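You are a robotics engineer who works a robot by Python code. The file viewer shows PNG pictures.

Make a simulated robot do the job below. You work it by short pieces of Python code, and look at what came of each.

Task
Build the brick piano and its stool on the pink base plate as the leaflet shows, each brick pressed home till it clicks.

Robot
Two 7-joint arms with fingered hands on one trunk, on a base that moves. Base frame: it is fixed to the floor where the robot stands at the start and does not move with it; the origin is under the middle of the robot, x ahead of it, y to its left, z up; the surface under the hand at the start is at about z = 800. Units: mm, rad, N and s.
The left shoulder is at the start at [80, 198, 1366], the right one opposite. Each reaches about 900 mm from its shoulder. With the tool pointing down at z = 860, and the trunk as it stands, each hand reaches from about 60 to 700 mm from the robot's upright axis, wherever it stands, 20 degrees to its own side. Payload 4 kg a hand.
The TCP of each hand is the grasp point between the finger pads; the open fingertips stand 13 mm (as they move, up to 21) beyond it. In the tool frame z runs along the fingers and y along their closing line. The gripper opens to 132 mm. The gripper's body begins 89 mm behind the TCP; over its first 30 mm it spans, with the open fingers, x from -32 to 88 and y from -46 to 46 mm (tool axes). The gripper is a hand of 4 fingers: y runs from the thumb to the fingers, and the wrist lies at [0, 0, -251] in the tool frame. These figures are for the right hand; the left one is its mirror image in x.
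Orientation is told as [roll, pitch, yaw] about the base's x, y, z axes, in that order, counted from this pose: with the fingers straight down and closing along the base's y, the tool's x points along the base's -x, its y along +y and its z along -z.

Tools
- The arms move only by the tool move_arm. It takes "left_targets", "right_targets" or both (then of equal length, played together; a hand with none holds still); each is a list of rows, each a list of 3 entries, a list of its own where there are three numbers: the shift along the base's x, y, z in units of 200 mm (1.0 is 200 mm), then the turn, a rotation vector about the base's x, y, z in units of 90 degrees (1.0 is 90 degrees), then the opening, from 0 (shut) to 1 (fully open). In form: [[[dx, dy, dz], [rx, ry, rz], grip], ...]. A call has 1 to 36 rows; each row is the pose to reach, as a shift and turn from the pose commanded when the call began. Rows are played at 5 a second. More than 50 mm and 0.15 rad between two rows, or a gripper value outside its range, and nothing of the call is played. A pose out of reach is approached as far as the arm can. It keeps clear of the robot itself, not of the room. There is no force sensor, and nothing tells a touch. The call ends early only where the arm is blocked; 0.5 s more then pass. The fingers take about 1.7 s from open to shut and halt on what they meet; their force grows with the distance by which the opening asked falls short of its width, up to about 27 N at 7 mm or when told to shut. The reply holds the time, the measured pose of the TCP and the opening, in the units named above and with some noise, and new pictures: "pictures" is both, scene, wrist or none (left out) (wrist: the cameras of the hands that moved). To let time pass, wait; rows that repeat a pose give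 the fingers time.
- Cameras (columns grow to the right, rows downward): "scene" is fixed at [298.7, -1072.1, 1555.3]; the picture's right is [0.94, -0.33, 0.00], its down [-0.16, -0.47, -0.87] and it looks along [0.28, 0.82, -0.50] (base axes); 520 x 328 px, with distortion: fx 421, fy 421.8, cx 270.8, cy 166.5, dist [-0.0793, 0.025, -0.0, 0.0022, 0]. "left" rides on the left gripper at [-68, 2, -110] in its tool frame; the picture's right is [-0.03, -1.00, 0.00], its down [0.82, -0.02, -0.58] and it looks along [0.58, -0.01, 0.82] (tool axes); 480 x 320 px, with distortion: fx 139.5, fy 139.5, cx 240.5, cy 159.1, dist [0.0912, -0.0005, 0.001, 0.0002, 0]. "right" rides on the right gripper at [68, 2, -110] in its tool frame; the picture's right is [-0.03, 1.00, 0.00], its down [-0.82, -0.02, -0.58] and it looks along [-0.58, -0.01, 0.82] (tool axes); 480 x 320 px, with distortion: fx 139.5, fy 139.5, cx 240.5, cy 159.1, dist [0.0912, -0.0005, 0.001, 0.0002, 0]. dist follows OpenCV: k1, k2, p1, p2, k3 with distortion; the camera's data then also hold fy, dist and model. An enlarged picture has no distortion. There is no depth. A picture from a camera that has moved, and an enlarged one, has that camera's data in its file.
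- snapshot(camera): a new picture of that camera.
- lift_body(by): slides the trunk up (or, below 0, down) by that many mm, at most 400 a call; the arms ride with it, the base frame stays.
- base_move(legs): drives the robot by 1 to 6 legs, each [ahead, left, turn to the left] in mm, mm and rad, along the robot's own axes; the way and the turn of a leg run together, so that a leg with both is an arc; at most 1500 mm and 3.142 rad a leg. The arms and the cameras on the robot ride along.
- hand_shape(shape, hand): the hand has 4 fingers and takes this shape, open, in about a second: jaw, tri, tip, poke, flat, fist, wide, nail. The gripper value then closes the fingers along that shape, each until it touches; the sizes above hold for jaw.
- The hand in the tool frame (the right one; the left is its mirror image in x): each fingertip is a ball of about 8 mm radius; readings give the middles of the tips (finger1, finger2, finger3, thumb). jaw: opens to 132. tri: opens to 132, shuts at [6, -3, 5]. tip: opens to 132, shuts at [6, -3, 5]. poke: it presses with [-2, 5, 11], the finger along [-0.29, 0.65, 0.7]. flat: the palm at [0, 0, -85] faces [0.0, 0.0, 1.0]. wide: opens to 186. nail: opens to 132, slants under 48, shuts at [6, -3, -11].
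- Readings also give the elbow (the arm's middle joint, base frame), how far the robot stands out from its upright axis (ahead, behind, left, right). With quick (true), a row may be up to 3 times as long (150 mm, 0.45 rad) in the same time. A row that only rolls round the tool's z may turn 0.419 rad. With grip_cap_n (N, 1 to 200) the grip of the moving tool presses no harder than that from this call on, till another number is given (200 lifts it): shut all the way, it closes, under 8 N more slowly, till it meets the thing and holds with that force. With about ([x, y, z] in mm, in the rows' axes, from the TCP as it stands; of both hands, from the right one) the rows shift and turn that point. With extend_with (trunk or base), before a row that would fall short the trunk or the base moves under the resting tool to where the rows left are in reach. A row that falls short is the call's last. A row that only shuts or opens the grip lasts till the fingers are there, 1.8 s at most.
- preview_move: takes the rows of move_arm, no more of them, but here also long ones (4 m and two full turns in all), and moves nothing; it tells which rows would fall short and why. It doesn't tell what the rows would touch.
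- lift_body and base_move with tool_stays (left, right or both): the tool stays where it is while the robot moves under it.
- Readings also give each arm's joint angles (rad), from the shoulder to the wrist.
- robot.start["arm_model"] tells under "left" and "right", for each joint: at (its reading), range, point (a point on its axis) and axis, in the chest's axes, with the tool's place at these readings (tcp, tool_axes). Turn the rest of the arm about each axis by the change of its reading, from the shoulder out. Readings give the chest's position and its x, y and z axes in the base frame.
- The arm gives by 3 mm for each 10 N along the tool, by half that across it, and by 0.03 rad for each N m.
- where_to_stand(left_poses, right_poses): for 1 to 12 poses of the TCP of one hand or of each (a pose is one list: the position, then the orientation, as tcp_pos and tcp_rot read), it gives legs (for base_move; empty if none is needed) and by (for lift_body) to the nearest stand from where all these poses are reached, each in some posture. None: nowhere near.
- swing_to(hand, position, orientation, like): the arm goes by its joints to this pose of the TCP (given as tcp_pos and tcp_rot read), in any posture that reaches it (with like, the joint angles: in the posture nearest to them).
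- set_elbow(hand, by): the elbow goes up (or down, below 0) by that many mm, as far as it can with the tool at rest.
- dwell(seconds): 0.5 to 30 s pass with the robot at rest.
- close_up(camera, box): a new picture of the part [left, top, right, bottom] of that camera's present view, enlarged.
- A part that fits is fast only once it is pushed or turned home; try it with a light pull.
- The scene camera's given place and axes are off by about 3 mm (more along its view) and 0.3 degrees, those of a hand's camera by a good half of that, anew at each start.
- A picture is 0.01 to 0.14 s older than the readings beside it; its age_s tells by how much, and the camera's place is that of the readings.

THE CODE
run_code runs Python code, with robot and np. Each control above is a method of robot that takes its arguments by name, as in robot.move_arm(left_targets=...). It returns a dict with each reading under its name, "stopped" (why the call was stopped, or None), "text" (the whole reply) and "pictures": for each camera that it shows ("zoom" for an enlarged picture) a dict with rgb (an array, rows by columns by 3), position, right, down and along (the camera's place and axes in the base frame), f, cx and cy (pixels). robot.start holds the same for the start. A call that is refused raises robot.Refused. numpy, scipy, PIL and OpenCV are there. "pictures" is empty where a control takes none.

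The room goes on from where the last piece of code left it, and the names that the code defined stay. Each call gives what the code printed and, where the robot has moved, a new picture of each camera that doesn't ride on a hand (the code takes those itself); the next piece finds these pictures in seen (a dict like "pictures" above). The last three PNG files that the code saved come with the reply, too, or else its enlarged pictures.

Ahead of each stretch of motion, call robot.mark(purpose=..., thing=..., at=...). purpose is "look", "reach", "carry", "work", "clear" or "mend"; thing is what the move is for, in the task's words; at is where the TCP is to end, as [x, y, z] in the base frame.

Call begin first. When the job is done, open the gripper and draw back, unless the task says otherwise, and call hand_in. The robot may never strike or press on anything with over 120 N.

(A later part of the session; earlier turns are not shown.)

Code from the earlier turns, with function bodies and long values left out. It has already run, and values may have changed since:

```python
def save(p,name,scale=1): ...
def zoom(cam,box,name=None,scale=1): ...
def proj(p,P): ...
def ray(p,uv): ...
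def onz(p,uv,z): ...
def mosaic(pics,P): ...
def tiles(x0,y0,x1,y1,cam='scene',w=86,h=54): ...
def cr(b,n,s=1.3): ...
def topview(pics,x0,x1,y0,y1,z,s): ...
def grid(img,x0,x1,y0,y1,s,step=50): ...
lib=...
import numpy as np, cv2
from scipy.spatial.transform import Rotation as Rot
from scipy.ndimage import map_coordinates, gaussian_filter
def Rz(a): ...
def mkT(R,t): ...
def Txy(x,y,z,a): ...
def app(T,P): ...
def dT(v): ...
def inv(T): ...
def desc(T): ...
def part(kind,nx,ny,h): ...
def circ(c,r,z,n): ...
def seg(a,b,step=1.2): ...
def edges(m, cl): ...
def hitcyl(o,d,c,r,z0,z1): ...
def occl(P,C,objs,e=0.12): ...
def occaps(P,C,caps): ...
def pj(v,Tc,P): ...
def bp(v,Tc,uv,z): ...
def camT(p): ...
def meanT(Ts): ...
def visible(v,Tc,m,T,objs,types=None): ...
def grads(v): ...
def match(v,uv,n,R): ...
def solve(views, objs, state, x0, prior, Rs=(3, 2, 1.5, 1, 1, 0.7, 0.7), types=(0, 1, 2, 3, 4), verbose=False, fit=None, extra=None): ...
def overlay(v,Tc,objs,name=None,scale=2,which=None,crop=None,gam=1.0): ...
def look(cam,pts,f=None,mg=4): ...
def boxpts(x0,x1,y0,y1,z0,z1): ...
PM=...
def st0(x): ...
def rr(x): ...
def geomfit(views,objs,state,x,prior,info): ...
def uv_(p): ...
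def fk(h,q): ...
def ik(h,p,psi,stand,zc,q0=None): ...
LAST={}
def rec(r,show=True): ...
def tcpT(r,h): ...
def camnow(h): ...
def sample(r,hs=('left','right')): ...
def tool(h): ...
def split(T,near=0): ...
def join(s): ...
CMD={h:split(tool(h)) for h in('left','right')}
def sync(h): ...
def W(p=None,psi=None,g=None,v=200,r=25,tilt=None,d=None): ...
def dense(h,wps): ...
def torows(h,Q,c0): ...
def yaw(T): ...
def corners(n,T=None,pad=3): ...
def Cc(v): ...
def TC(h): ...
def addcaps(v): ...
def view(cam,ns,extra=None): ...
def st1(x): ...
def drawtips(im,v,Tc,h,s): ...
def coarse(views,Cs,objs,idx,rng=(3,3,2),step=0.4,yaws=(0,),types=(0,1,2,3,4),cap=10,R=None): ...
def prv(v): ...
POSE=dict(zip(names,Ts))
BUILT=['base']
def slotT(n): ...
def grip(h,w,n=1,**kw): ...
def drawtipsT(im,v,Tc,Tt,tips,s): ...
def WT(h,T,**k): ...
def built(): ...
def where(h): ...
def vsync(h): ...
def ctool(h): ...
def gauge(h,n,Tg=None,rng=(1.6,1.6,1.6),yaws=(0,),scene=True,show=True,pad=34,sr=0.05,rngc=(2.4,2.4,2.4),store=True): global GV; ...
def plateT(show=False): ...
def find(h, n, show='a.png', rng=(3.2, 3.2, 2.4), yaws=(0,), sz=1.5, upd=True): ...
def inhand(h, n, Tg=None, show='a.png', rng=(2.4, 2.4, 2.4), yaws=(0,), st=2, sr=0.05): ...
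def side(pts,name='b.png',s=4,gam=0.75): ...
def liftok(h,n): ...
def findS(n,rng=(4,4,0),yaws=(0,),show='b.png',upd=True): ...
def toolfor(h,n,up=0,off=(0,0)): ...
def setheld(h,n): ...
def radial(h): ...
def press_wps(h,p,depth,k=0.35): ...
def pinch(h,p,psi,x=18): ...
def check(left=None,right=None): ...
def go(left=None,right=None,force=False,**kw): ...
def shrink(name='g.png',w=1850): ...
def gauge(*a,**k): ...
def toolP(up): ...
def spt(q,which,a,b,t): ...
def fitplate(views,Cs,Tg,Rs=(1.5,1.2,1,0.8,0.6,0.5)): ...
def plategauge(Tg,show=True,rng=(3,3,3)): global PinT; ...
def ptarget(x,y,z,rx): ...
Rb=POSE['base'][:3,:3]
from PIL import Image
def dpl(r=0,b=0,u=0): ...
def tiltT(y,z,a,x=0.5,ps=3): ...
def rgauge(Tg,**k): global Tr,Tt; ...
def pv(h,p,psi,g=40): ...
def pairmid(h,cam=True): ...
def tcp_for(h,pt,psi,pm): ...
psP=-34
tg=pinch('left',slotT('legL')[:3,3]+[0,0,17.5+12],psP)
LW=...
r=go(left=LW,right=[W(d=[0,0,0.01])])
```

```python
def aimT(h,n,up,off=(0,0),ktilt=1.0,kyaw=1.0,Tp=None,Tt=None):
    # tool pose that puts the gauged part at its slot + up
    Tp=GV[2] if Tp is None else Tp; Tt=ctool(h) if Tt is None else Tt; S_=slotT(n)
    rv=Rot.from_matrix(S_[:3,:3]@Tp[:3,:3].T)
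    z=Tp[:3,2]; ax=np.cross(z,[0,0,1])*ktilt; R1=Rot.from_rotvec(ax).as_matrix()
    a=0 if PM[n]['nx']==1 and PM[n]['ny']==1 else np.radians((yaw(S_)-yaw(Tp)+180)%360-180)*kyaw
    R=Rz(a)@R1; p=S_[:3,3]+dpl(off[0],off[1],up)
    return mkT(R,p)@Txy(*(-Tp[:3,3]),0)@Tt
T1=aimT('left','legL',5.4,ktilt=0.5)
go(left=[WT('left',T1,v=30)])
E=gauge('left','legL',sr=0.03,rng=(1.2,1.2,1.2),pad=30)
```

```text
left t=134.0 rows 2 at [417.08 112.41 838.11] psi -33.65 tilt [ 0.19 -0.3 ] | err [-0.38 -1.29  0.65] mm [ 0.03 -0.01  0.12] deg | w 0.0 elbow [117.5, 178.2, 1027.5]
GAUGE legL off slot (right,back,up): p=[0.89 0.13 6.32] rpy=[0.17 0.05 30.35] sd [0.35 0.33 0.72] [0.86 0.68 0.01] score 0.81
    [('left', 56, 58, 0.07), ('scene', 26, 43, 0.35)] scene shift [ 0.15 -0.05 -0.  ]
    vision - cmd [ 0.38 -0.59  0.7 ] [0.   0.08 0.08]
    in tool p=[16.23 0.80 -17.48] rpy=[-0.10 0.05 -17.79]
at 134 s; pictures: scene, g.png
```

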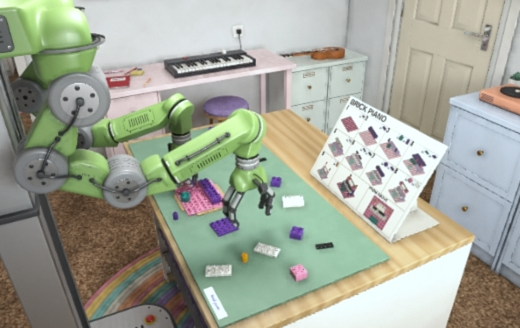

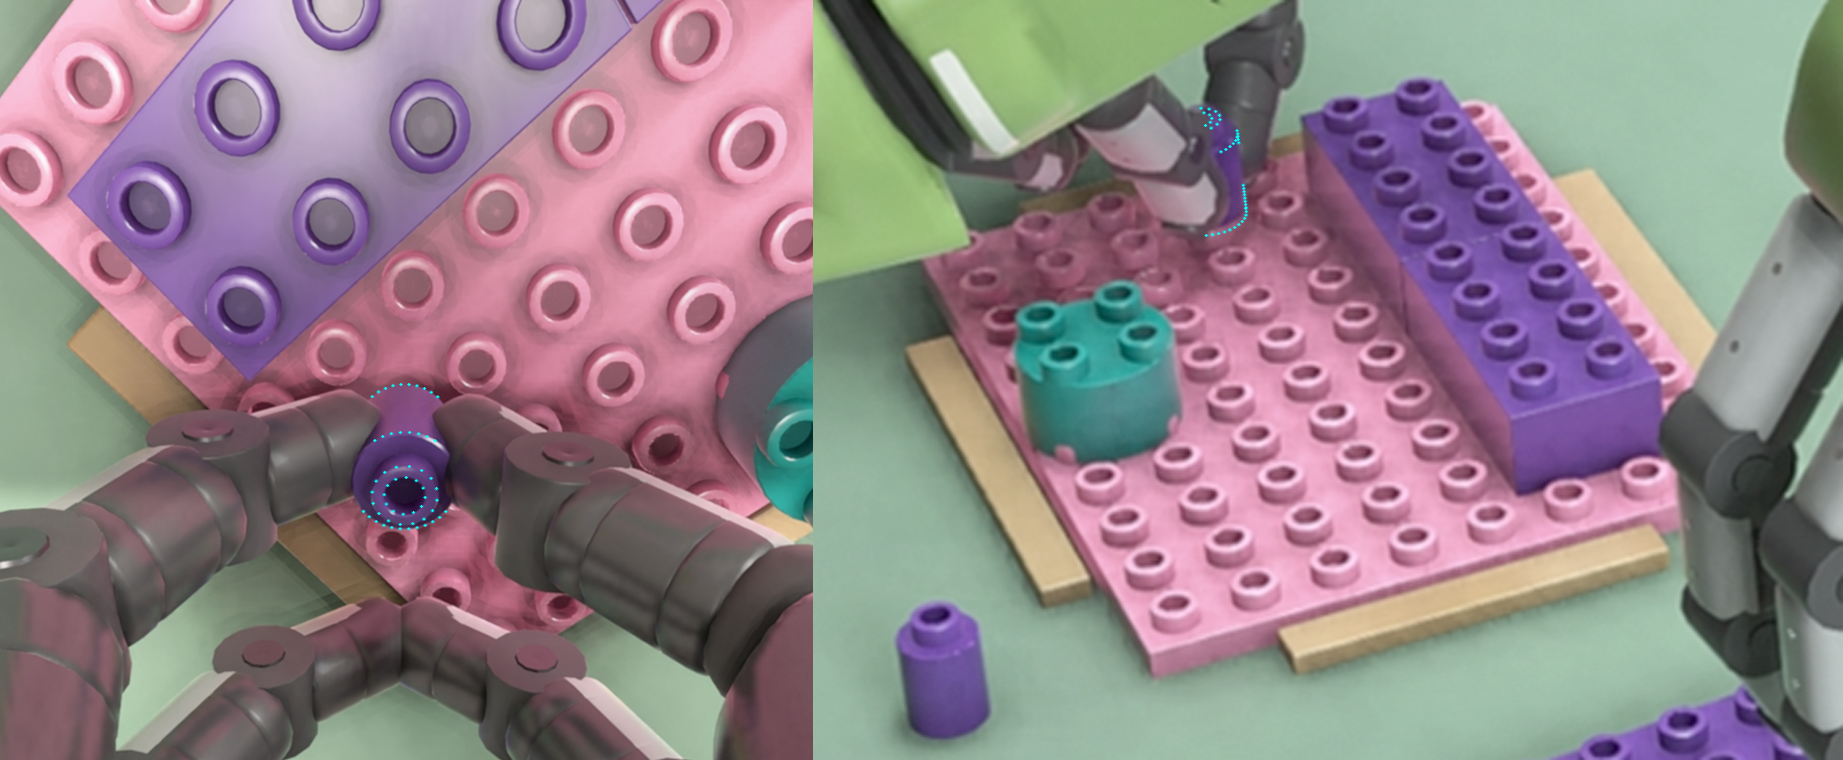

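```python
robot.mark(purpose='work',thing='purple round leg (left)',at=list(aimT('left','legL',0,ktilt=0)[:3,3]))
T1=aimT('left','legL',5.0,ktilt=0,off=(0.15,0)); T2=aimT('left','legL',1.8,ktilt=0,off=(0.15,0))
go(left=[WT('left',T1,v=10,r=0.3),WT('left',T2,v=12)])
E=gauge('left','legL',slotT('legL')@Txy(0,0,2.8,0),sr=0.03,rng=(1.6,1.6,2),pad=30,store=False); print(LAST['left_fingertips'])
```

```text
left t=134.8 rows 3 at [416.57 113.69 834.69] psi -33.78 tilt [ 0.16 -0.2 ] | err [-1.03 -0.14  1.06] mm [-0.01  0.01 -0.09] deg | w 0.0 elbow [119.6, 178.1, 1028.2]
GAUGE legL off slot (right,back,up): p=[-0.47 -0.67 1.68] rpy=[-0.16 0.49 -0.00] sd [0.35 0.31 0.69] [0.77 0.78 0.01] score 0.80
    [('left', 58, 58, 0.07), ('scene', 29, 47, 0.34)] scene shift [ 0.14  0.19 -0.  ]
    vision - cmd [-0.31  0.28  0.55] [-0.02  0.04 -0.08]
    in tool p=[15.73 0.79 -18.15] rpy=[-0.35 0.37 -48.07]
[[-18.3, 10.6, 6.0], [18.4, 5.1, 4.3], [18.5, -3.1, 4.8], [-18.0, -8.9, 5.6]]
at 135 s; pictures: scene, g.png
```

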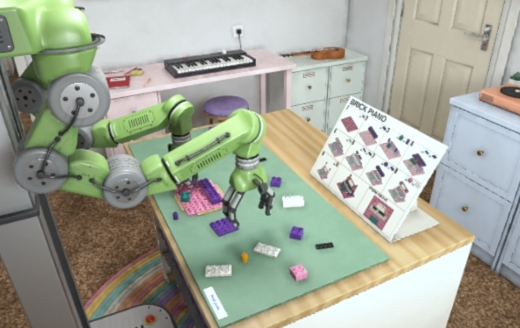

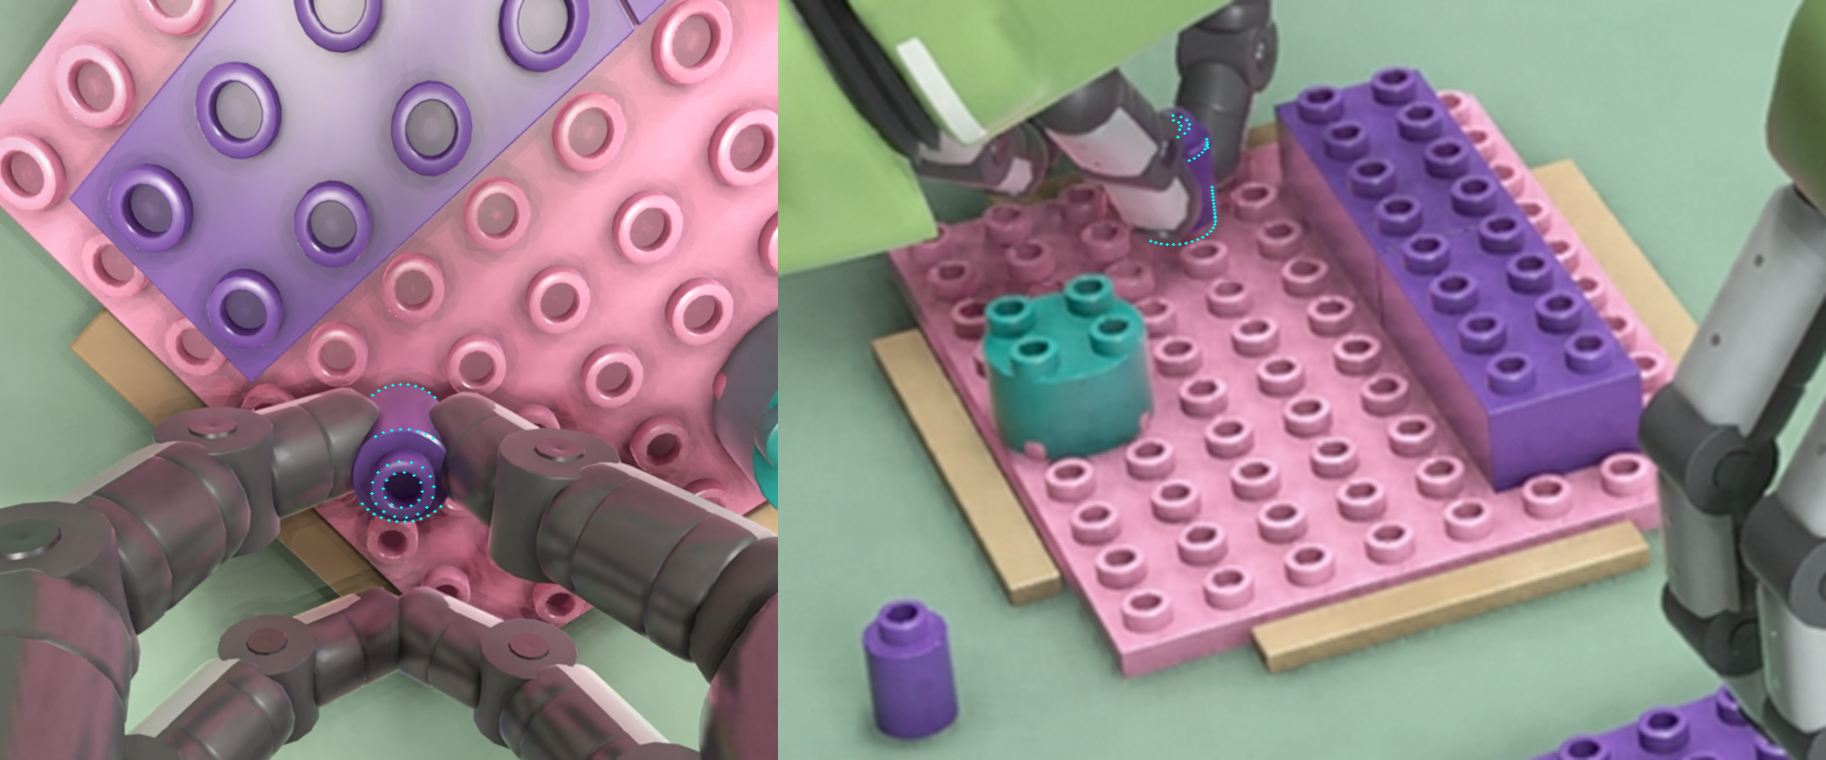

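```python
go(left=press_wps('left',CMD['left'][:3],5.0,k=0.15))
E=gauge('left','legL',slotT('legL')@Txy(0,0,0.5,0),sr=0.03,rng=(1.2,1.2,2),pad=30,store=False); print(LAST['left_fingertips'])
```

```text
left t=135.4 rows 2 at [416.37 113.09 833.37] psi -33.74 tilt [ 0.08 -0.37] | err [-0.5  -0.9   4.74] mm [-0.09 -0.16 -0.05] deg | w 0.0 elbow [116.7, 177.9, 1025.3]
GAUGE legL off slot (right,back,up): p=[-0.62 -0.84 0.59] rpy=[-0.29 0.57 -0.00] sd [0.39 0.33 0.76] [0.81 0.9  0.01] score 0.79
    [('left', 54, 57, 0.08), ('scene', 20, 41, 0.12)] scene shift [ 0.16  0.18 -0.  ]
    vision - cmd [0.65 0.14 4.9 ] [-0.1  -0.08 -0.11]
    in tool p=[15.28 0.65 -18.62] rpy=[-0.59 0.56 -48.04]
[[-17.5, 11.3, 4.4], [18.4, 5.1, 4.3], [18.5, -3.1, 4.8], [-18.0, -8.9, 5.6]]
at 135 s; pictures: scene, g.png
```

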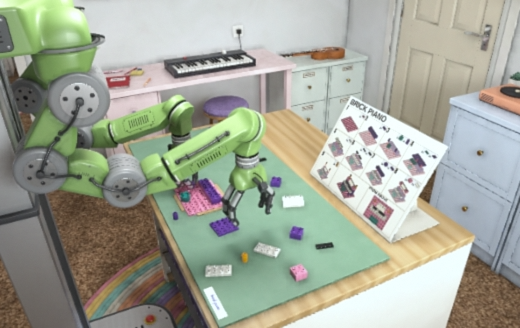

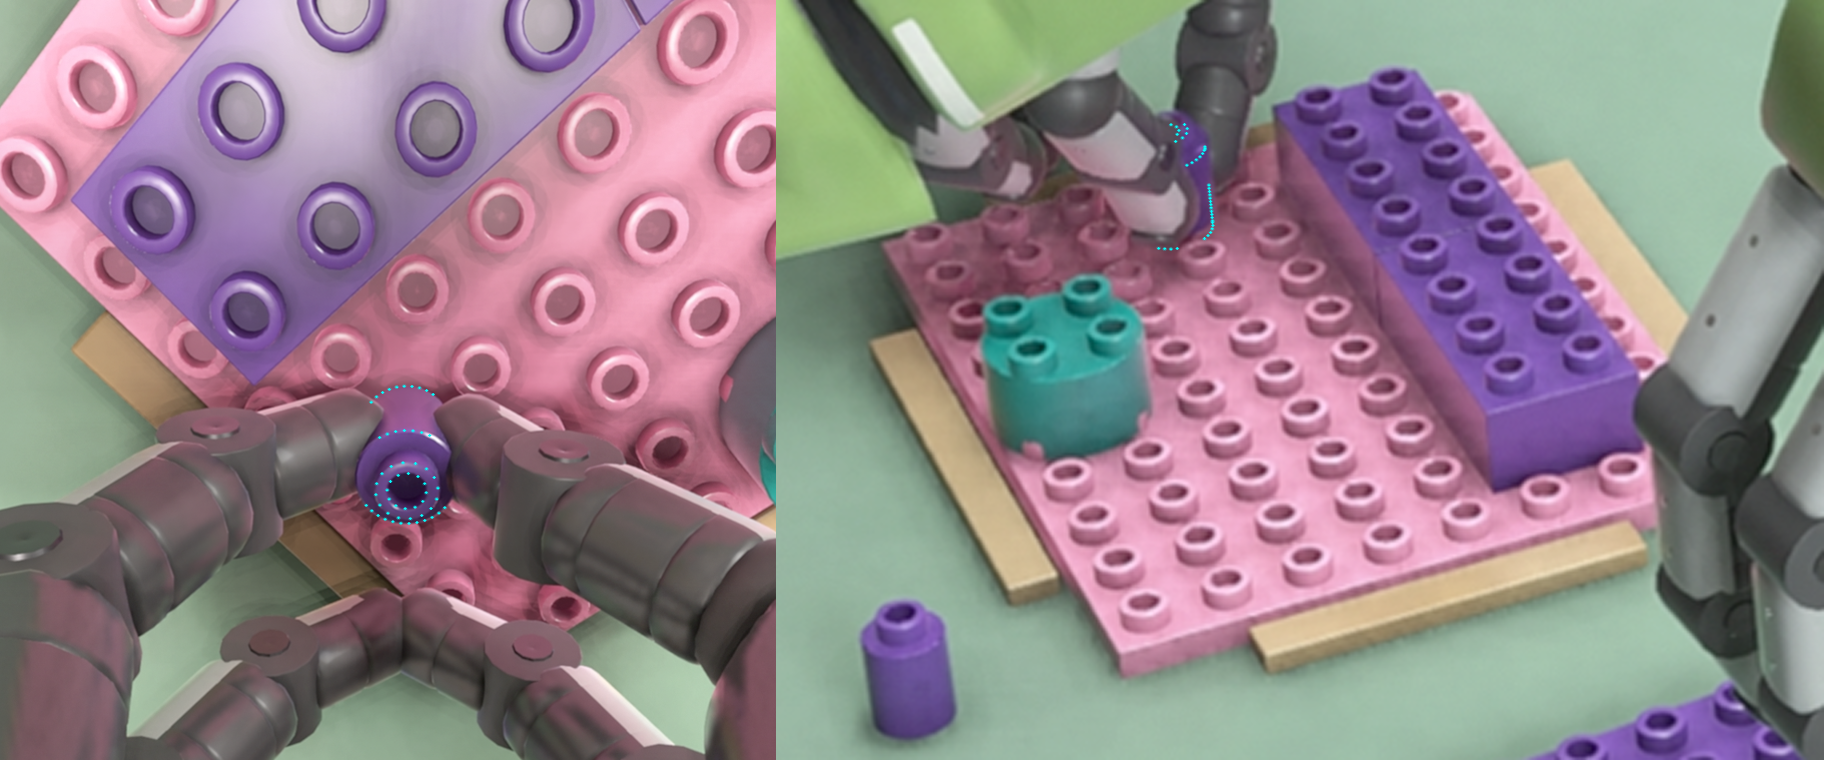

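```python
vs,Cs,Tl=GV
cam=Cs[0][:3,3]; c_=Tl[:3,3]+[0,0,15]; rayv=(cam-c_)/(cam[2]-c_[2]); print('ray',Rb.T@rayv)
v=vs[1]; ims=[]
u0=pj(v,Cs[1],slotT('legL')[:3,3][None]+[0,0,12])[0].astype(int)
for up in (None,0,2.8,4.3):
    Th=Tl.copy(); 
    if up is not None: Th[:3,3]+=rayv*(up-(Tl[2,3]-slotT('legL')[2,3])); print(up,np.round(Rb.T@(Th[:3,3]-slotT('legL')[:3,3]),2))
    s=8; im=cv2.resize((255*(v['rgb']/255)**0.7).astype(np.uint8),None,fx=s,fy=s,interpolation=cv2.INTER_CUBIC)
    if up is not None:
        t=np.linspace(0,6.28,50)
        for rr_,zz in((7.8,0),(7.8,19.2),(4.62,23.5)):
            for u in pj(v,Cs[1],app(Th,np.c_[rr_*np.cos(t),rr_*np.sin(t),zz+0*t])): cv2.circle(im,tuple(((u+.5)*s).astype(int).tolist()),1,(0,255,0),-1)
    ims.append(im[max(0,(u0[1]-45)*s):(u0[1]+40)*s,(u0[0]-30)*s:(u0[0]+30)*s])
Image.fromarray(np.hstack(ims)).save('a.png')
```

```text
ray [0.31156734 0.36142078 1.        ]
0 [-0.81 -1.05  0.  ]
2.8 [ 0.07 -0.04  2.8 ]
4.3 [0.53 0.5  4.3 ]
at 135 s; pictures: a.png
```

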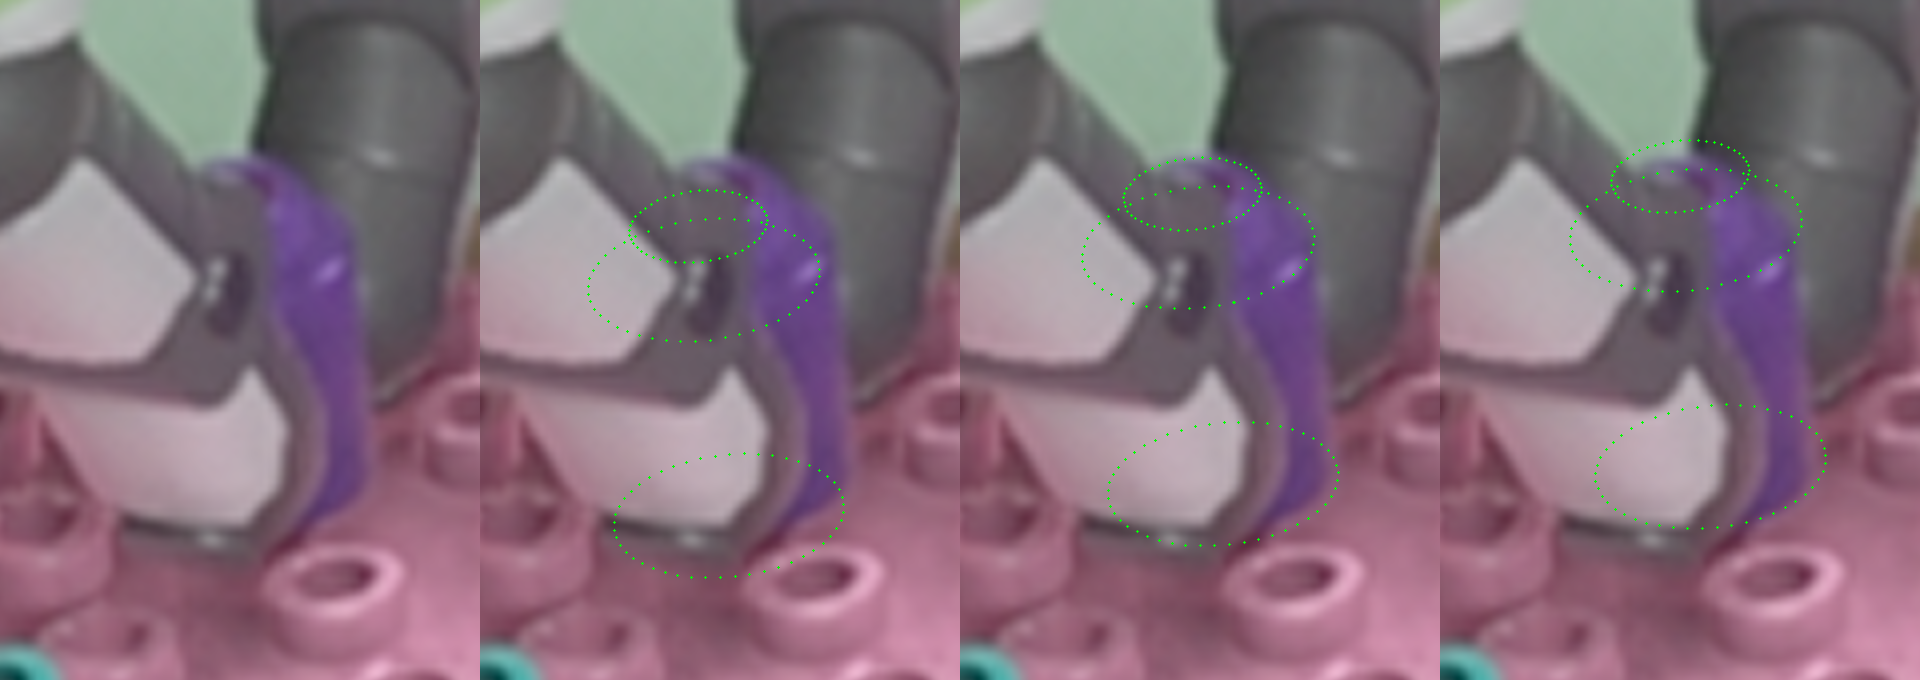

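```python
def raycheck(n):
    vs,Cs,Tl=GV; cam=Cs[0][:3,3]; c_=Tl[:3,3]+[0,0,PM[n]['h']*0.8]; ry=Rb.T@((cam-c_)/(cam[2]-c_[2])); o=Rb.T@(Tl[:3,3]-slotT(n)[:3,3])
    t=-(o[:2]@ry[:2])/(ry[:2]@ry[:2]); print('    if centred: up %.2f, cross %.2f'%(o[2]+t,np.linalg.norm(o[:2]+t*ry[:2])))
go(left=press_wps('left',CMD['left'][:3],4.5,k=0.3))
E=gauge('left','legL',slotT('legL')@Txy(0,0,0.5,0),sr=0.03,rng=(1.2,1.2,2.8),pad=30,store=False); print(LAST['left_fingertips']); raycheck('legL')
```

```text
left t=136.0 rows 1 at [417.2  113.48 831.13] psi -33.65 tilt [ 0.17 -0.58] | err [ 1.66 -0.78  6.99] mm [ 0.01 -0.36  0.04] deg | w 0.2 elbow [117.3, 181.1, 1028.3]
GAUGE legL off slot (right,back,up): p=[-0.07 -0.38 0.13] rpy=[0.71 0.64 0.00] sd [0.4  0.33 0.66] [0.83 0.92 0.01] score 0.83
    [('left', 55, 60, 0.05), ('scene', 37, 43, 0.36)] scene shift [0.17 0.17 0.  ]
    vision - cmd [ 1.51 -0.11  6.53] [ 0.01 -0.3  -0.03]
    in tool p=[16.37 0.70 -16.25] rpy=[0.18 0.54 -48.12]
[[-17.5, 11.3, 4.4], [17.5, 6.1, 4.6], [18.7, -2.3, 4.4], [-18.0, -8.9, 5.6]]
    if centred: up 0.82, cross 0.20
at 136 s; pictures: scene, g.png
```

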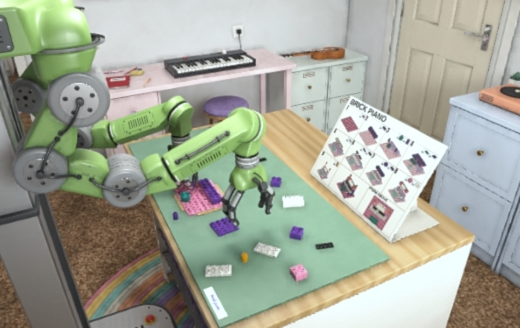

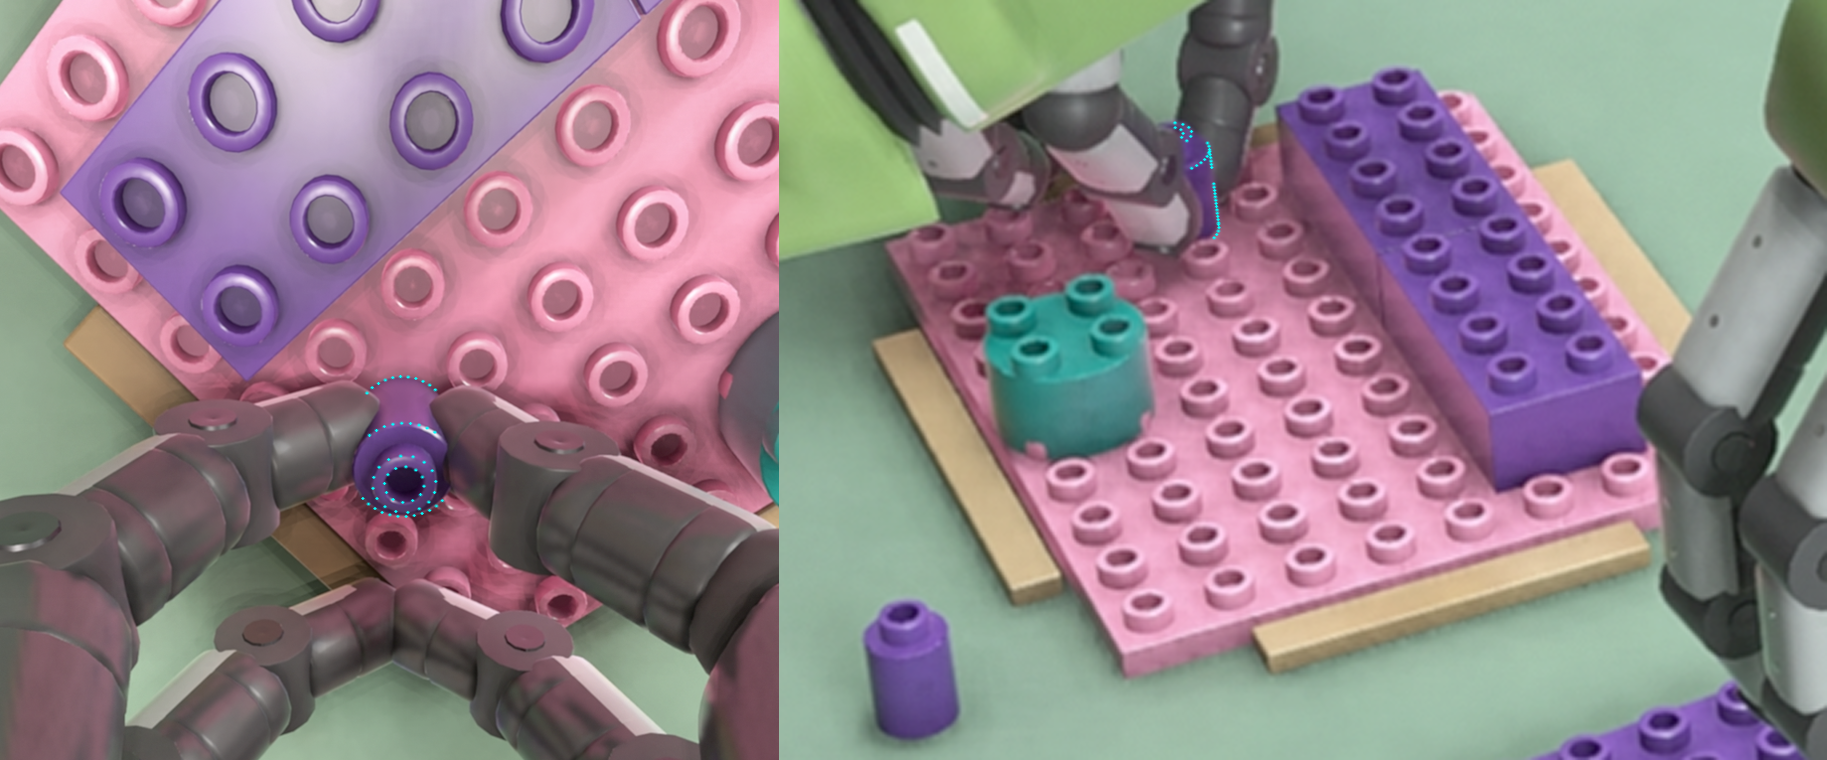

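```python
go(left=press_wps('left',CMD['left'][:3],3.0,k=0.3))
E=gauge('left','legL',slotT('legL')@Txy(0,0,0.2,0),sr=0.01,rng=(0.8,0.8,1.6),pad=30,store=False); print(LAST['left_fingertips']); raycheck('legL')
```

```text
left t=136.6 rows 1 at [416.13 113.5  829.5 ] psi -33.69 tilt [ 0.05 -0.73] | err [ 1.46 -0.96  8.36] mm [-0.11 -0.52 -0.  ] deg | w 1.1 elbow [117.0, 181.2, 1023.7]
GAUGE legL off slot (right,back,up): p=[-0.17 -0.31 -0.21] rpy=[0.03 -0.00 -0.00] sd [0.31 0.29 0.59] [0.54 0.55 0.01] score 0.83
    [('left', 49, 50, 0.03), ('scene', 37, 45, 0.28)] scene shift [ 0.17  0.21 -0.  ]
    vision - cmd [ 2.2  -0.06  8.46] [-0.06 -0.45 -0.1 ]
    in tool p=[16.59 0.75 -15.57] rpy=[-0.64 -0.01 -48.05]
[[-17.5, 11.3, 4.4], [17.5, 8.1, 4.9], [18.4, -1.1, 3.2], [-17.8, -9.7, 4.8]]
    if centred: up 0.52, cross 0.08
at 137 s; pictures: scene, g.png
```

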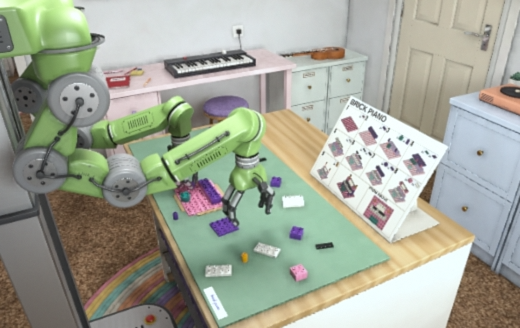

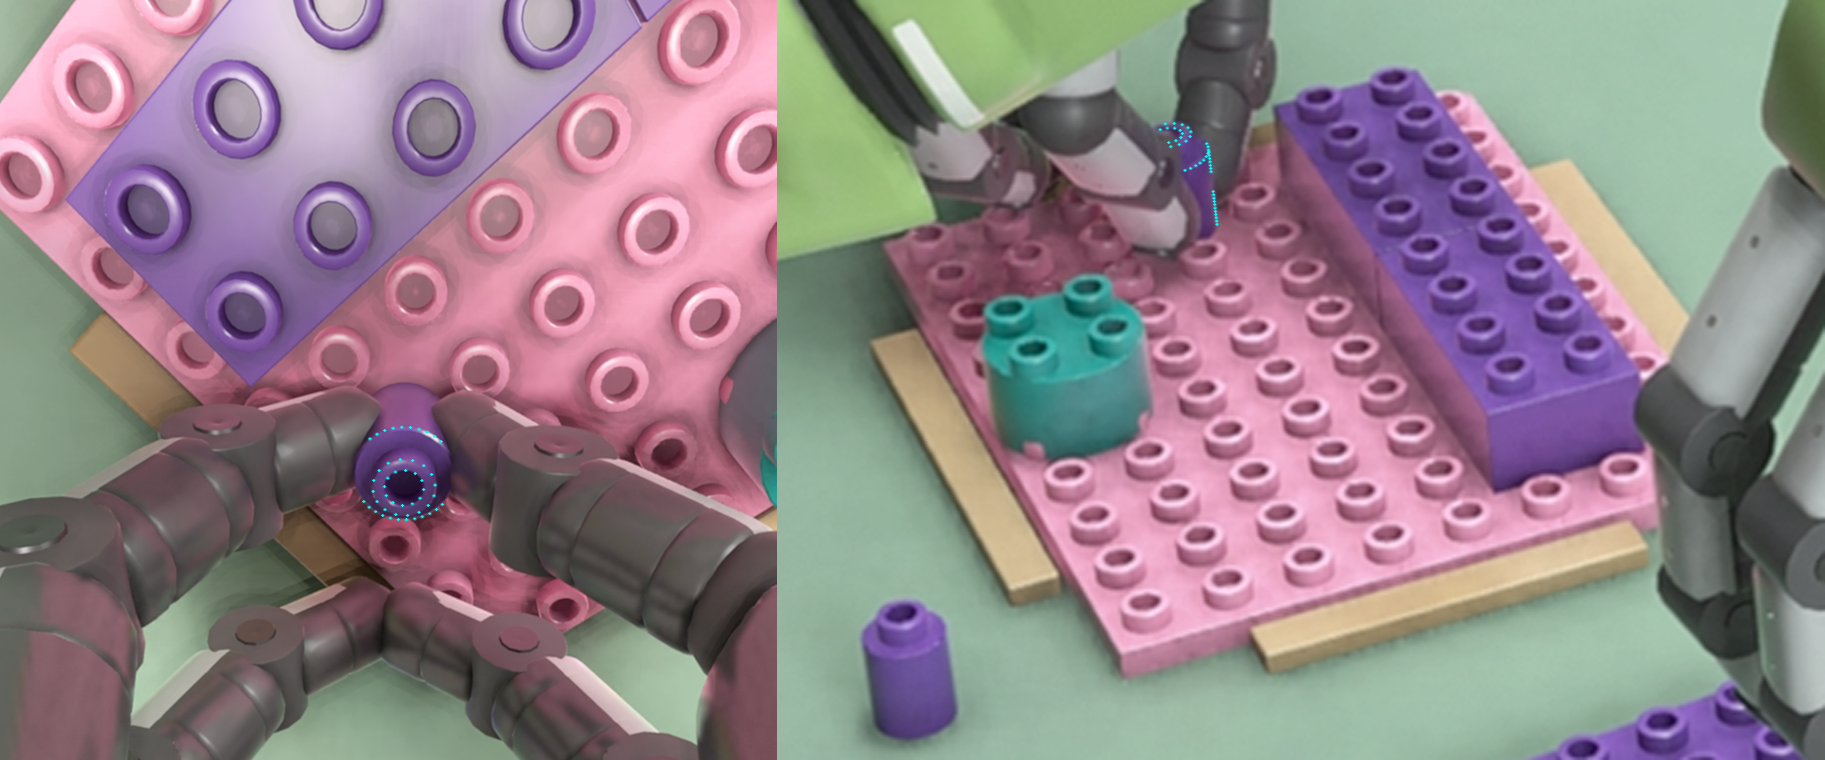

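```python
s=vsync('left')
robot.mark(purpose='clear',thing='purple round leg (left)',at=list(s[:3]+[0,0,40]))
go(left=[W(s[:3]+[0,0,1.2],v=40)])
_=grip('left',22,grip_cap_n=200)
go(left=[W(d=[0,0,12],v=60,r=4),W(d=[-4,-4,26],g=30,v=120)])
BUILT.append('legL')
E=gauge('left','legL',slotT('legL'),sr=0.02,rng=(0.8,0.8,1.6),pad=30); raycheck('legL')
```

```text
vision - cmd [ 2.2  -0.06  8.46] [-0.06 -0.45 -0.1 ]
left t=137.4 rows 2 at [416.61 113.6  831.21] psi -33.70 tilt [ 0.26 -0.25] | err [-0.26 -0.79  0.41] mm [ 0.09 -0.04 -0.02] deg | w 0.5 elbow [117.4, 178.8, 1025.0]
left t=139.1 width 22.7 tips [[-17.7, 21.1, 5.5], [17.7, 18.6, 5.0], [19.0, -21.1, 5.8], [-17.9, -20.0, 6.1]] off [-0.69  0.24  2.21]
left t=140.3 rows 3 at [410.93 109.64 869.3 ] psi -33.72 tilt [ 0.16 -0.2 ] | err [-1.94 -0.75  0.5 ] mm [ 0.    0.01 -0.03] deg | w 28.6 elbow [120.1, 178.8, 1041.4]
GAUGE legL off slot (right,back,up): p=[-0.21 -0.13 -0.33] rpy=[0.12 -0.21 -0.00] sd [0.28 0.25 0.45] [0.7  0.77 0.01] score 0.90
    [('left', 109, 112, 0.06), ('scene', 93, 105, 0.32)] scene shift [ 0.78 -0.3   0.  ]
    vision - cmd [ 0.46 -0.96  0.51] [-0.    0.03 -0.16]
    in tool p=[16.96 6.91 -55.29] rpy=[-0.08 -0.35 -47.98]
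    if centred: up 0.36, cross 0.05
at 140 s; pictures: scene, g.png
```

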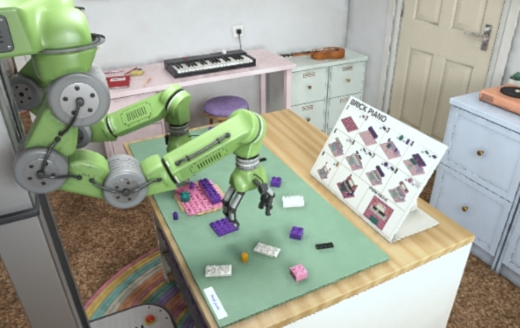

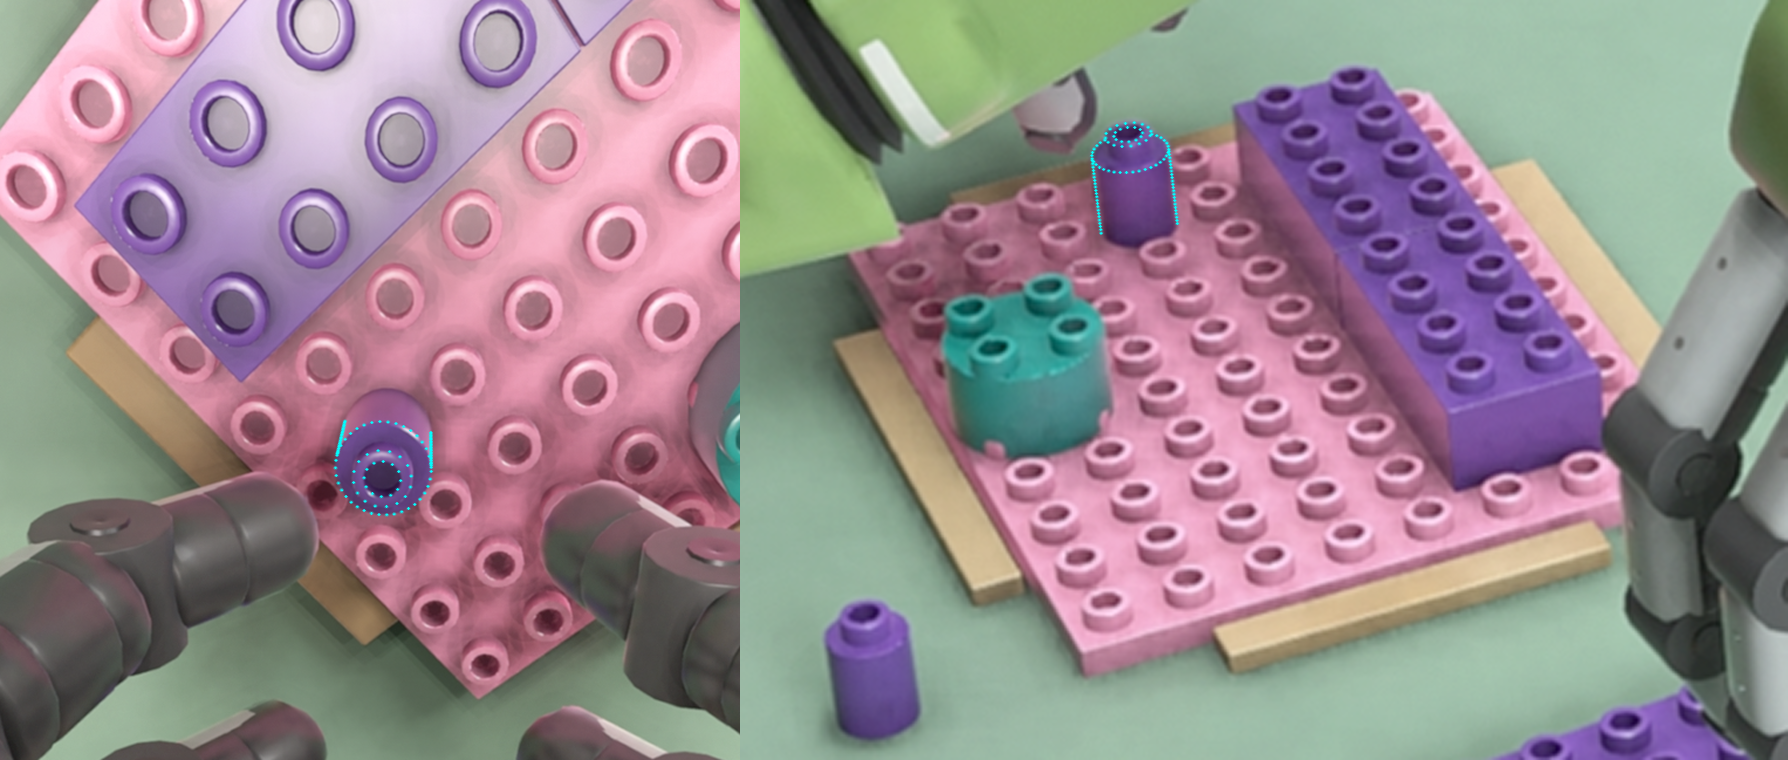

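```python
def height(n,tilt=False,z0=0.3):
    vs,Cs,Tl=GV; ob=[o for o,k in zip(built(),BUILT) if k!=n]; nb=len(ob); S_=slotT(n); out=[]
    for ix in ([list(range(len(vs)))]+([[i] for i in range(len(vs))] if len(vs)>1 else [])):
        f=lambda x:([Cs[i] for i in ix],[o[1] for o in ob]+[S_@dT(np.r_[0,0,x[0],x[1],x[2],0])])
        x,sd,info=solve([vs[i] for i in ix],[o[0] for o in ob]+[PM[n]],f,np.r_[z0,0,0],[3]+[0.05 if tilt else 1e-5]*2,Rs=(1,0.8,0.6,0.5,0.4))
        out.append('%s %.2f±%.2f'%('+'.join(vs[i]['cam'] for i in ix),x[0],sd[0])+(' tilt %s'%np.round(np.degrees(x[1:]),2) if tilt else ''))
    print('HEIGHT',n,' | '.join(out))
height('legL'); height('rnd'); height('A')
psR=48
hR=pinch('left',POSE['legR'][:3,3]+[0,0,42],psR); print(hR)
LW=[W([395,40,880],psi=10,v=200,r=40),W(hR+[4,10,18],psi=psR-3,v=200,r=12),W(hR,psi=psR,g=36,v=100)]
print(check(LW))
print(pv('left',hR-[0,0,25],psR)); print(pv('left',pinch('left',slotT('legR')[:3,3]+[0,0,12],50),50))
```

```text
HEIGHT legL left+scene 0.61±0.26 | left 0.61±0.31 | scene 0.25±0.47
HEIGHT rnd left+scene 0.32±0.20 | left 0.76±0.40 | scene 0.19±0.21
HEIGHT A left+scene 0.02±0.13 | left 0.06±0.21 | scene -0.04±0.17
[345.12339861 -48.35441394 849.98522276]
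(True, 'every row is in reach\nleft fingertips at the last pose, as now bent (base frame): [[338.0, -18.0, 845.0], [314.0, -45.0, 845.0], [348.0, -76.0, 844.0], [372.0, -49.0, 844.0]]')
every row is in reach
left fingertips at the last pose, as now bent (base frame): [[338.0, -18.0, 820.0], [314.0, -45.0, 820.0], [348.0, -76.0, 819.0], [372.0, -49.0, 818.0]]
every row is in reach
left fingertips at the last pose, as now bent (base frame): [[428.0, 11.0, 821.0], [405.0, -17.0, 821.0], [440.0, -46.0, 821.0], [463.0, -19.0, 820.0]]
at 140 s; pictures: scene
```

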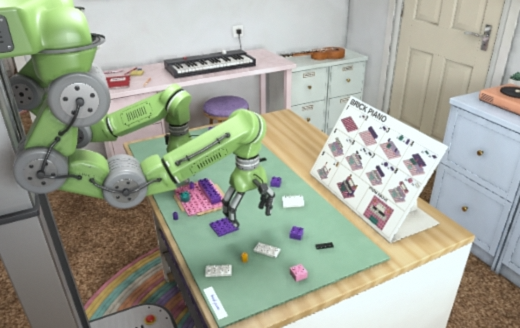

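```python
print(lib if isinstance(lib,str) and len(lib)<300 else type(lib))
vs,Cs,Tl=GV
def ringfit(v,C_,ctr,r,R=0.7):
    # image shift (mm in the plane of the ring) of a stud ring against its modelled place
    g=gaussian_filter(v['rgb'].astype(np.float32),(1.0,1.0,0)); t=np.linspace(0,2*np.pi,48,endpoint=False); ds=np.linspace(-R,R,29); res=[]
    for a in t:
        e=np.array([np.cos(a),np.sin(a),0]); uv=pj(v,C_,ctr+(r+ds[:,None])*e)
        pr_=np.stack([map_coordinates(g[...,k],[uv[:,1],uv[:,0]],order=1) for k in range(3)],1); gr=np.linalg.norm(np.gradient(pr_,axis=0),axis=1)
        j=gr.argmax(); res.append((ds[j],gr[j] if 0<j<28 else 0))
    res=np.array(res); A_=np.c_[np.cos(t),np.sin(t),np.ones_like(t)]; w=np.minimum(res[:,1],np.median(res[:,1]))
    for _ in range(5):
        x=np.linalg.lstsq(A_*w[:,None],res[:,0]*w,rcond=None)[0]; w=np.minimum(res[:,1],np.median(res[:,1]))/np.sqrt(1+((A_@x-res[:,0])/0.1)**2)
    return x
for v,C_ in zip(vs,Cs):
  for nm_,xy in [('leg',(-56,-8)),('A',(-56,24)),('A',(-40,24)),('A',(-56,40)),('A',(-24,24)),('rnd',(-8,-40)),('rnd',(-8,-56)),('rnd',(8,-40))]:
    ctr=app(POSE['base'],np.array([*xy,29.9])); ry=(C_[:3,3]-ctr); ry/=ry[2]; o=[]
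    for r_ in (2.85,4.62):
        x=ringfit(v,C_,ctr,r_); o.append('r%.2f dr %.2f up %.2f cross %.2f'%(r_,x[2],-(x[:2]@ry[:2])/(ry[:2]@ry[:2]),np.cross(x[:2],ry[:2])/np.linalg.norm(ry[:2])))
    print(v['cam'],nm_,xy,o)
```

```text
<class 'str'>
left leg (-56, -8) ['r2.85 dr 0.09 up 0.40 cross -0.07', 'r4.62 dr 0.07 up 1.22 cross -0.01']
left A (-56, 24) ['r2.85 dr 0.19 up -0.55 cross -0.00', 'r4.62 dr -0.13 up 0.13 cross 0.04']
left A (-40, 24) ['r2.85 dr 0.22 up -0.55 cross -0.00', 'r4.62 dr 0.26 up -1.51 cross 0.07']
left A (-56, 40) ['r2.85 dr 0.19 up -0.44 cross -0.02', 'r4.62 dr -0.13 up 0.33 cross 0.08']
left A (-24, 24) ['r2.85 dr 0.25 up -0.28 cross 0.00', 'r4.62 dr 0.15 up -0.14 cross 0.02']
left rnd (-8, -40) ['r2.85 dr 0.00 up -0.00 cross 0.00', 'r4.62 dr 0.00 up -0.00 cross 0.00']
left rnd (-8, -56) ['r2.85 dr 0.00 up -0.00 cross 0.00', 'r4.62 dr 0.00 up -0.00 cross 0.00']
left rnd (8, -40) ['r2.85 dr 0.00 up -0.00 cross 0.00', 'r4.62 dr 0.00 up -0.00 cross 0.00']
scene leg (-56, -8) ['r2.85 dr -0.05 up 0.17 cross -0.04', 'r4.62 dr 0.00 up -0.00 cross 0.00']
scene A (-56, 24) ['r2.85 dr -0.21 up 0.06 cross 0.04', 'r4.62 dr -0.21 up -0.23 cross -0.12']
scene A (-40, 24) ['r2.85 dr -0.18 up -0.03 cross -0.06', 'r4.62 dr -0.05 up -0.27 cross 0.14']
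scene A (-56, 40) ['r2.85 dr -0.20 up 0.08 cross 0.09', 'r4.62 dr 0.00 up -0.00 cross 0.00']
scene A (-24, 24) ['r2.85 dr -0.26 up 0.07 cross -0.24', 'r4.62 dr 0.15 up -0.12 cross -0.08']
scene rnd (-8, -40) ['r2.85 dr -0.09 up 0.27 cross 0.17', 'r4.62 dr -0.19 up -0.23 cross 0.05']
scene rnd (-8, -56) ['r2.85 dr -0.16 up 0.19 cross 0.08', 'r4.62 dr 0.12 up 0.07 cross 0.19']
scene rnd (8, -40) ['r2.85 dr -0.27 up 0.18 cross 0.08', 'r4.62 dr 0.24 up 0.12 cross -0.26']
at 140 s; pictures: none, as the robot has not moved
```

```python
top=app(POSE['base'],np.array([-56,-8,29.9]))
hv=tcp_for('left',top+[0,0,8+7],psP,np.array([-18,0,5.]))
robot.mark(purpose='work',thing='purple round leg (left)',at=list(hv-[0,0,12]))
go(left=[W(hv,psi=psP,tilt=[0,0],g=0,v=30)],grip_cap_n=14)
E=gauge('left','legL',slotT('legL'),sr=0.01,rng=(0.4,0.4,0.8),pad=30); print(LAST['left_fingertips'])
```

```text
left t=141.4 rows 3 at [415.68 116.46 857.82] psi -33.62 tilt [ 0.13 -0.16] | err [-0.98  0.7  -0.07] mm [ 0.13 -0.16  0.38] deg | w 5.8 elbow [119.3, 177.1, 1038.4]
GAUGE legL off slot (right,back,up): p=[-0.13 -0.02 0.49] rpy=[-0.02 0.01 -0.00] sd [0.15 0.17 0.44] [0.42 0.43 0.01] score 0.89
    [('left', 92, 95, 0.06), ('scene', 94, 110, 0.46)] scene shift [ 0.79 -0.29  0.  ]
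    vision - cmd [ 0.85  0.22 -0.38] [ 0.13 -0.13  0.15]
    in tool p=[17.29 -0.76 -42.64] rpy=[-0.17 -0.10 -47.98]
[[-18.9, 11.6, 5.6], [18.1, 11.7, 5.2], [18.9, -13.1, 3.9], [-18.4, -9.7, 5.4]]
at 141 s; pictures: scene, g.png
```

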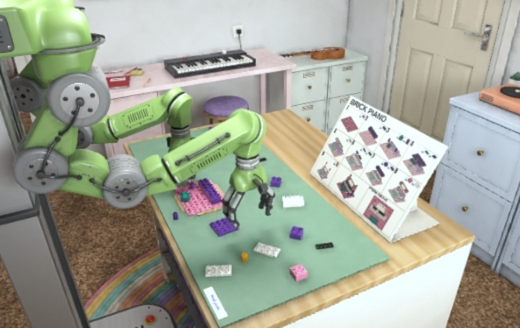

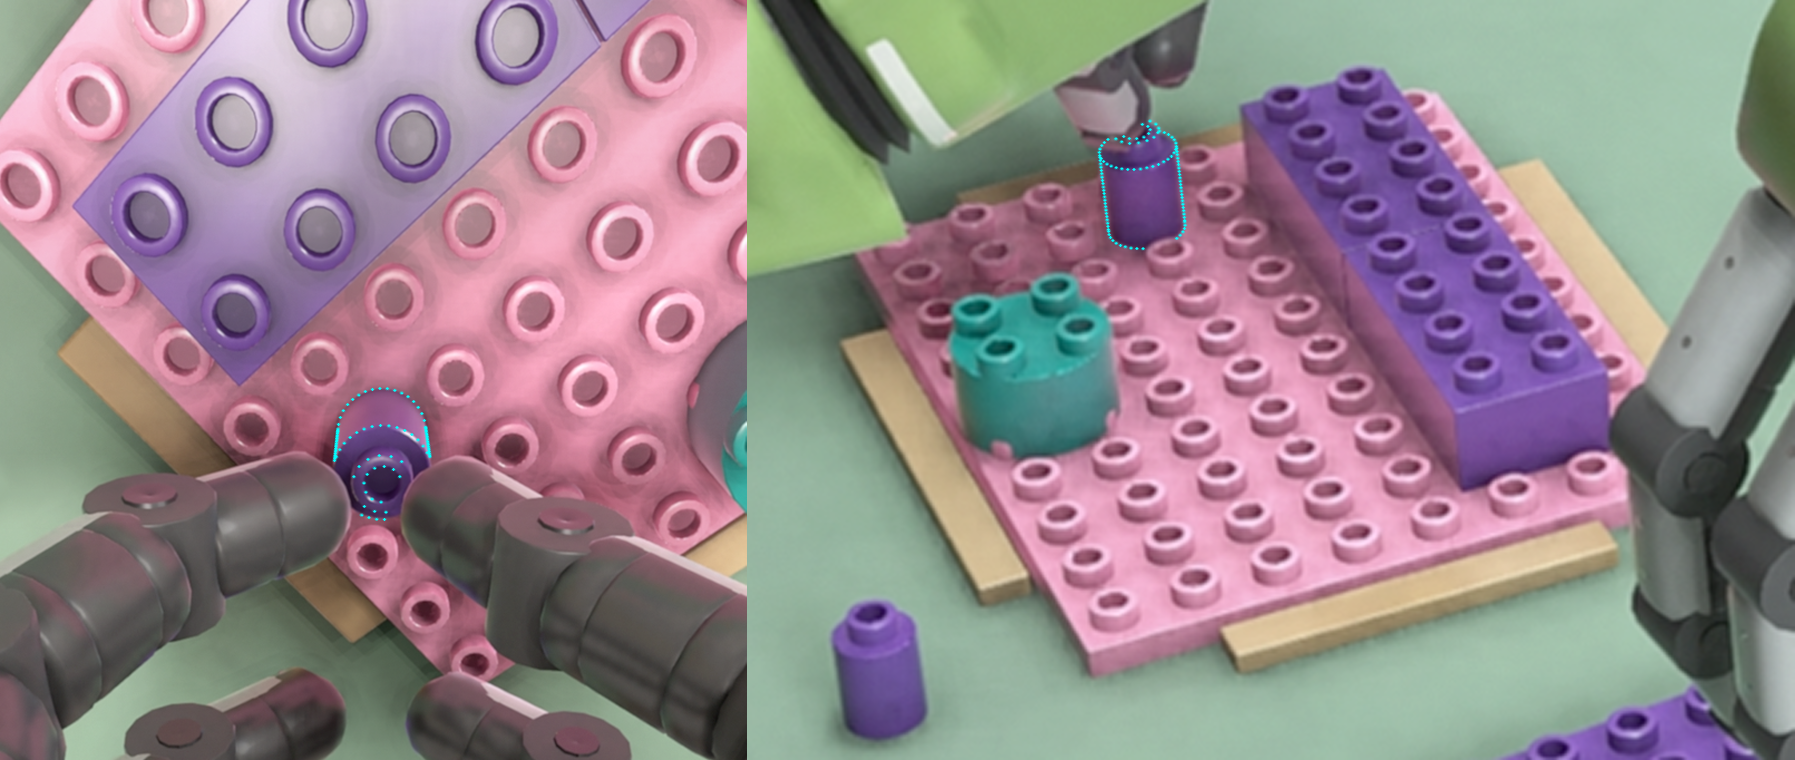

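```python
height('legL')
_=grip('left',0)
E=gauge('left','legL',slotT('legL'),sr=0.01,rng=(0.4,0.4,0.8),pad=30); print(LAST['left_fingertips']); height('legL')
```

```text
HEIGHT legL left+scene 0.72±0.28 | left 0.72±0.34 | scene 0.71±0.48
left t=142.1 width 0.0 tips [[-17.8, 7.5, 4.3], [17.9, 5.3, 4.9], [17.8, -5.9, 5.3], [-17.8, -5.1, 4.9]] off [-1.89  0.41  0.4 ]
GAUGE legL off slot (right,back,up): p=[-0.16 -0.04 0.48] rpy=[0.01 -0.03 -0.00] sd [0.15 0.16 0.42] [0.44 0.46 0.01] score 0.86
    [('left', 68, 80, 0.04), ('scene', 99, 121, 0.45)] scene shift [ 0.79 -0.3   0.  ]
    vision - cmd [-0.06 -0.03  0.09] [ 0.01 -0.04 -0.01]
    in tool p=[17.26 -0.72 -42.74] rpy=[-0.18 -0.14 -47.97]
[[-17.8, 7.5, 4.3], [17.9, 5.3, 4.9], [17.8, -5.9, 5.3], [-17.8, -5.1, 4.9]]
HEIGHT legL left+scene 0.79±0.30 | left 0.84±0.40 | scene 0.62±0.43
at 142 s; pictures: scene, g.png
```

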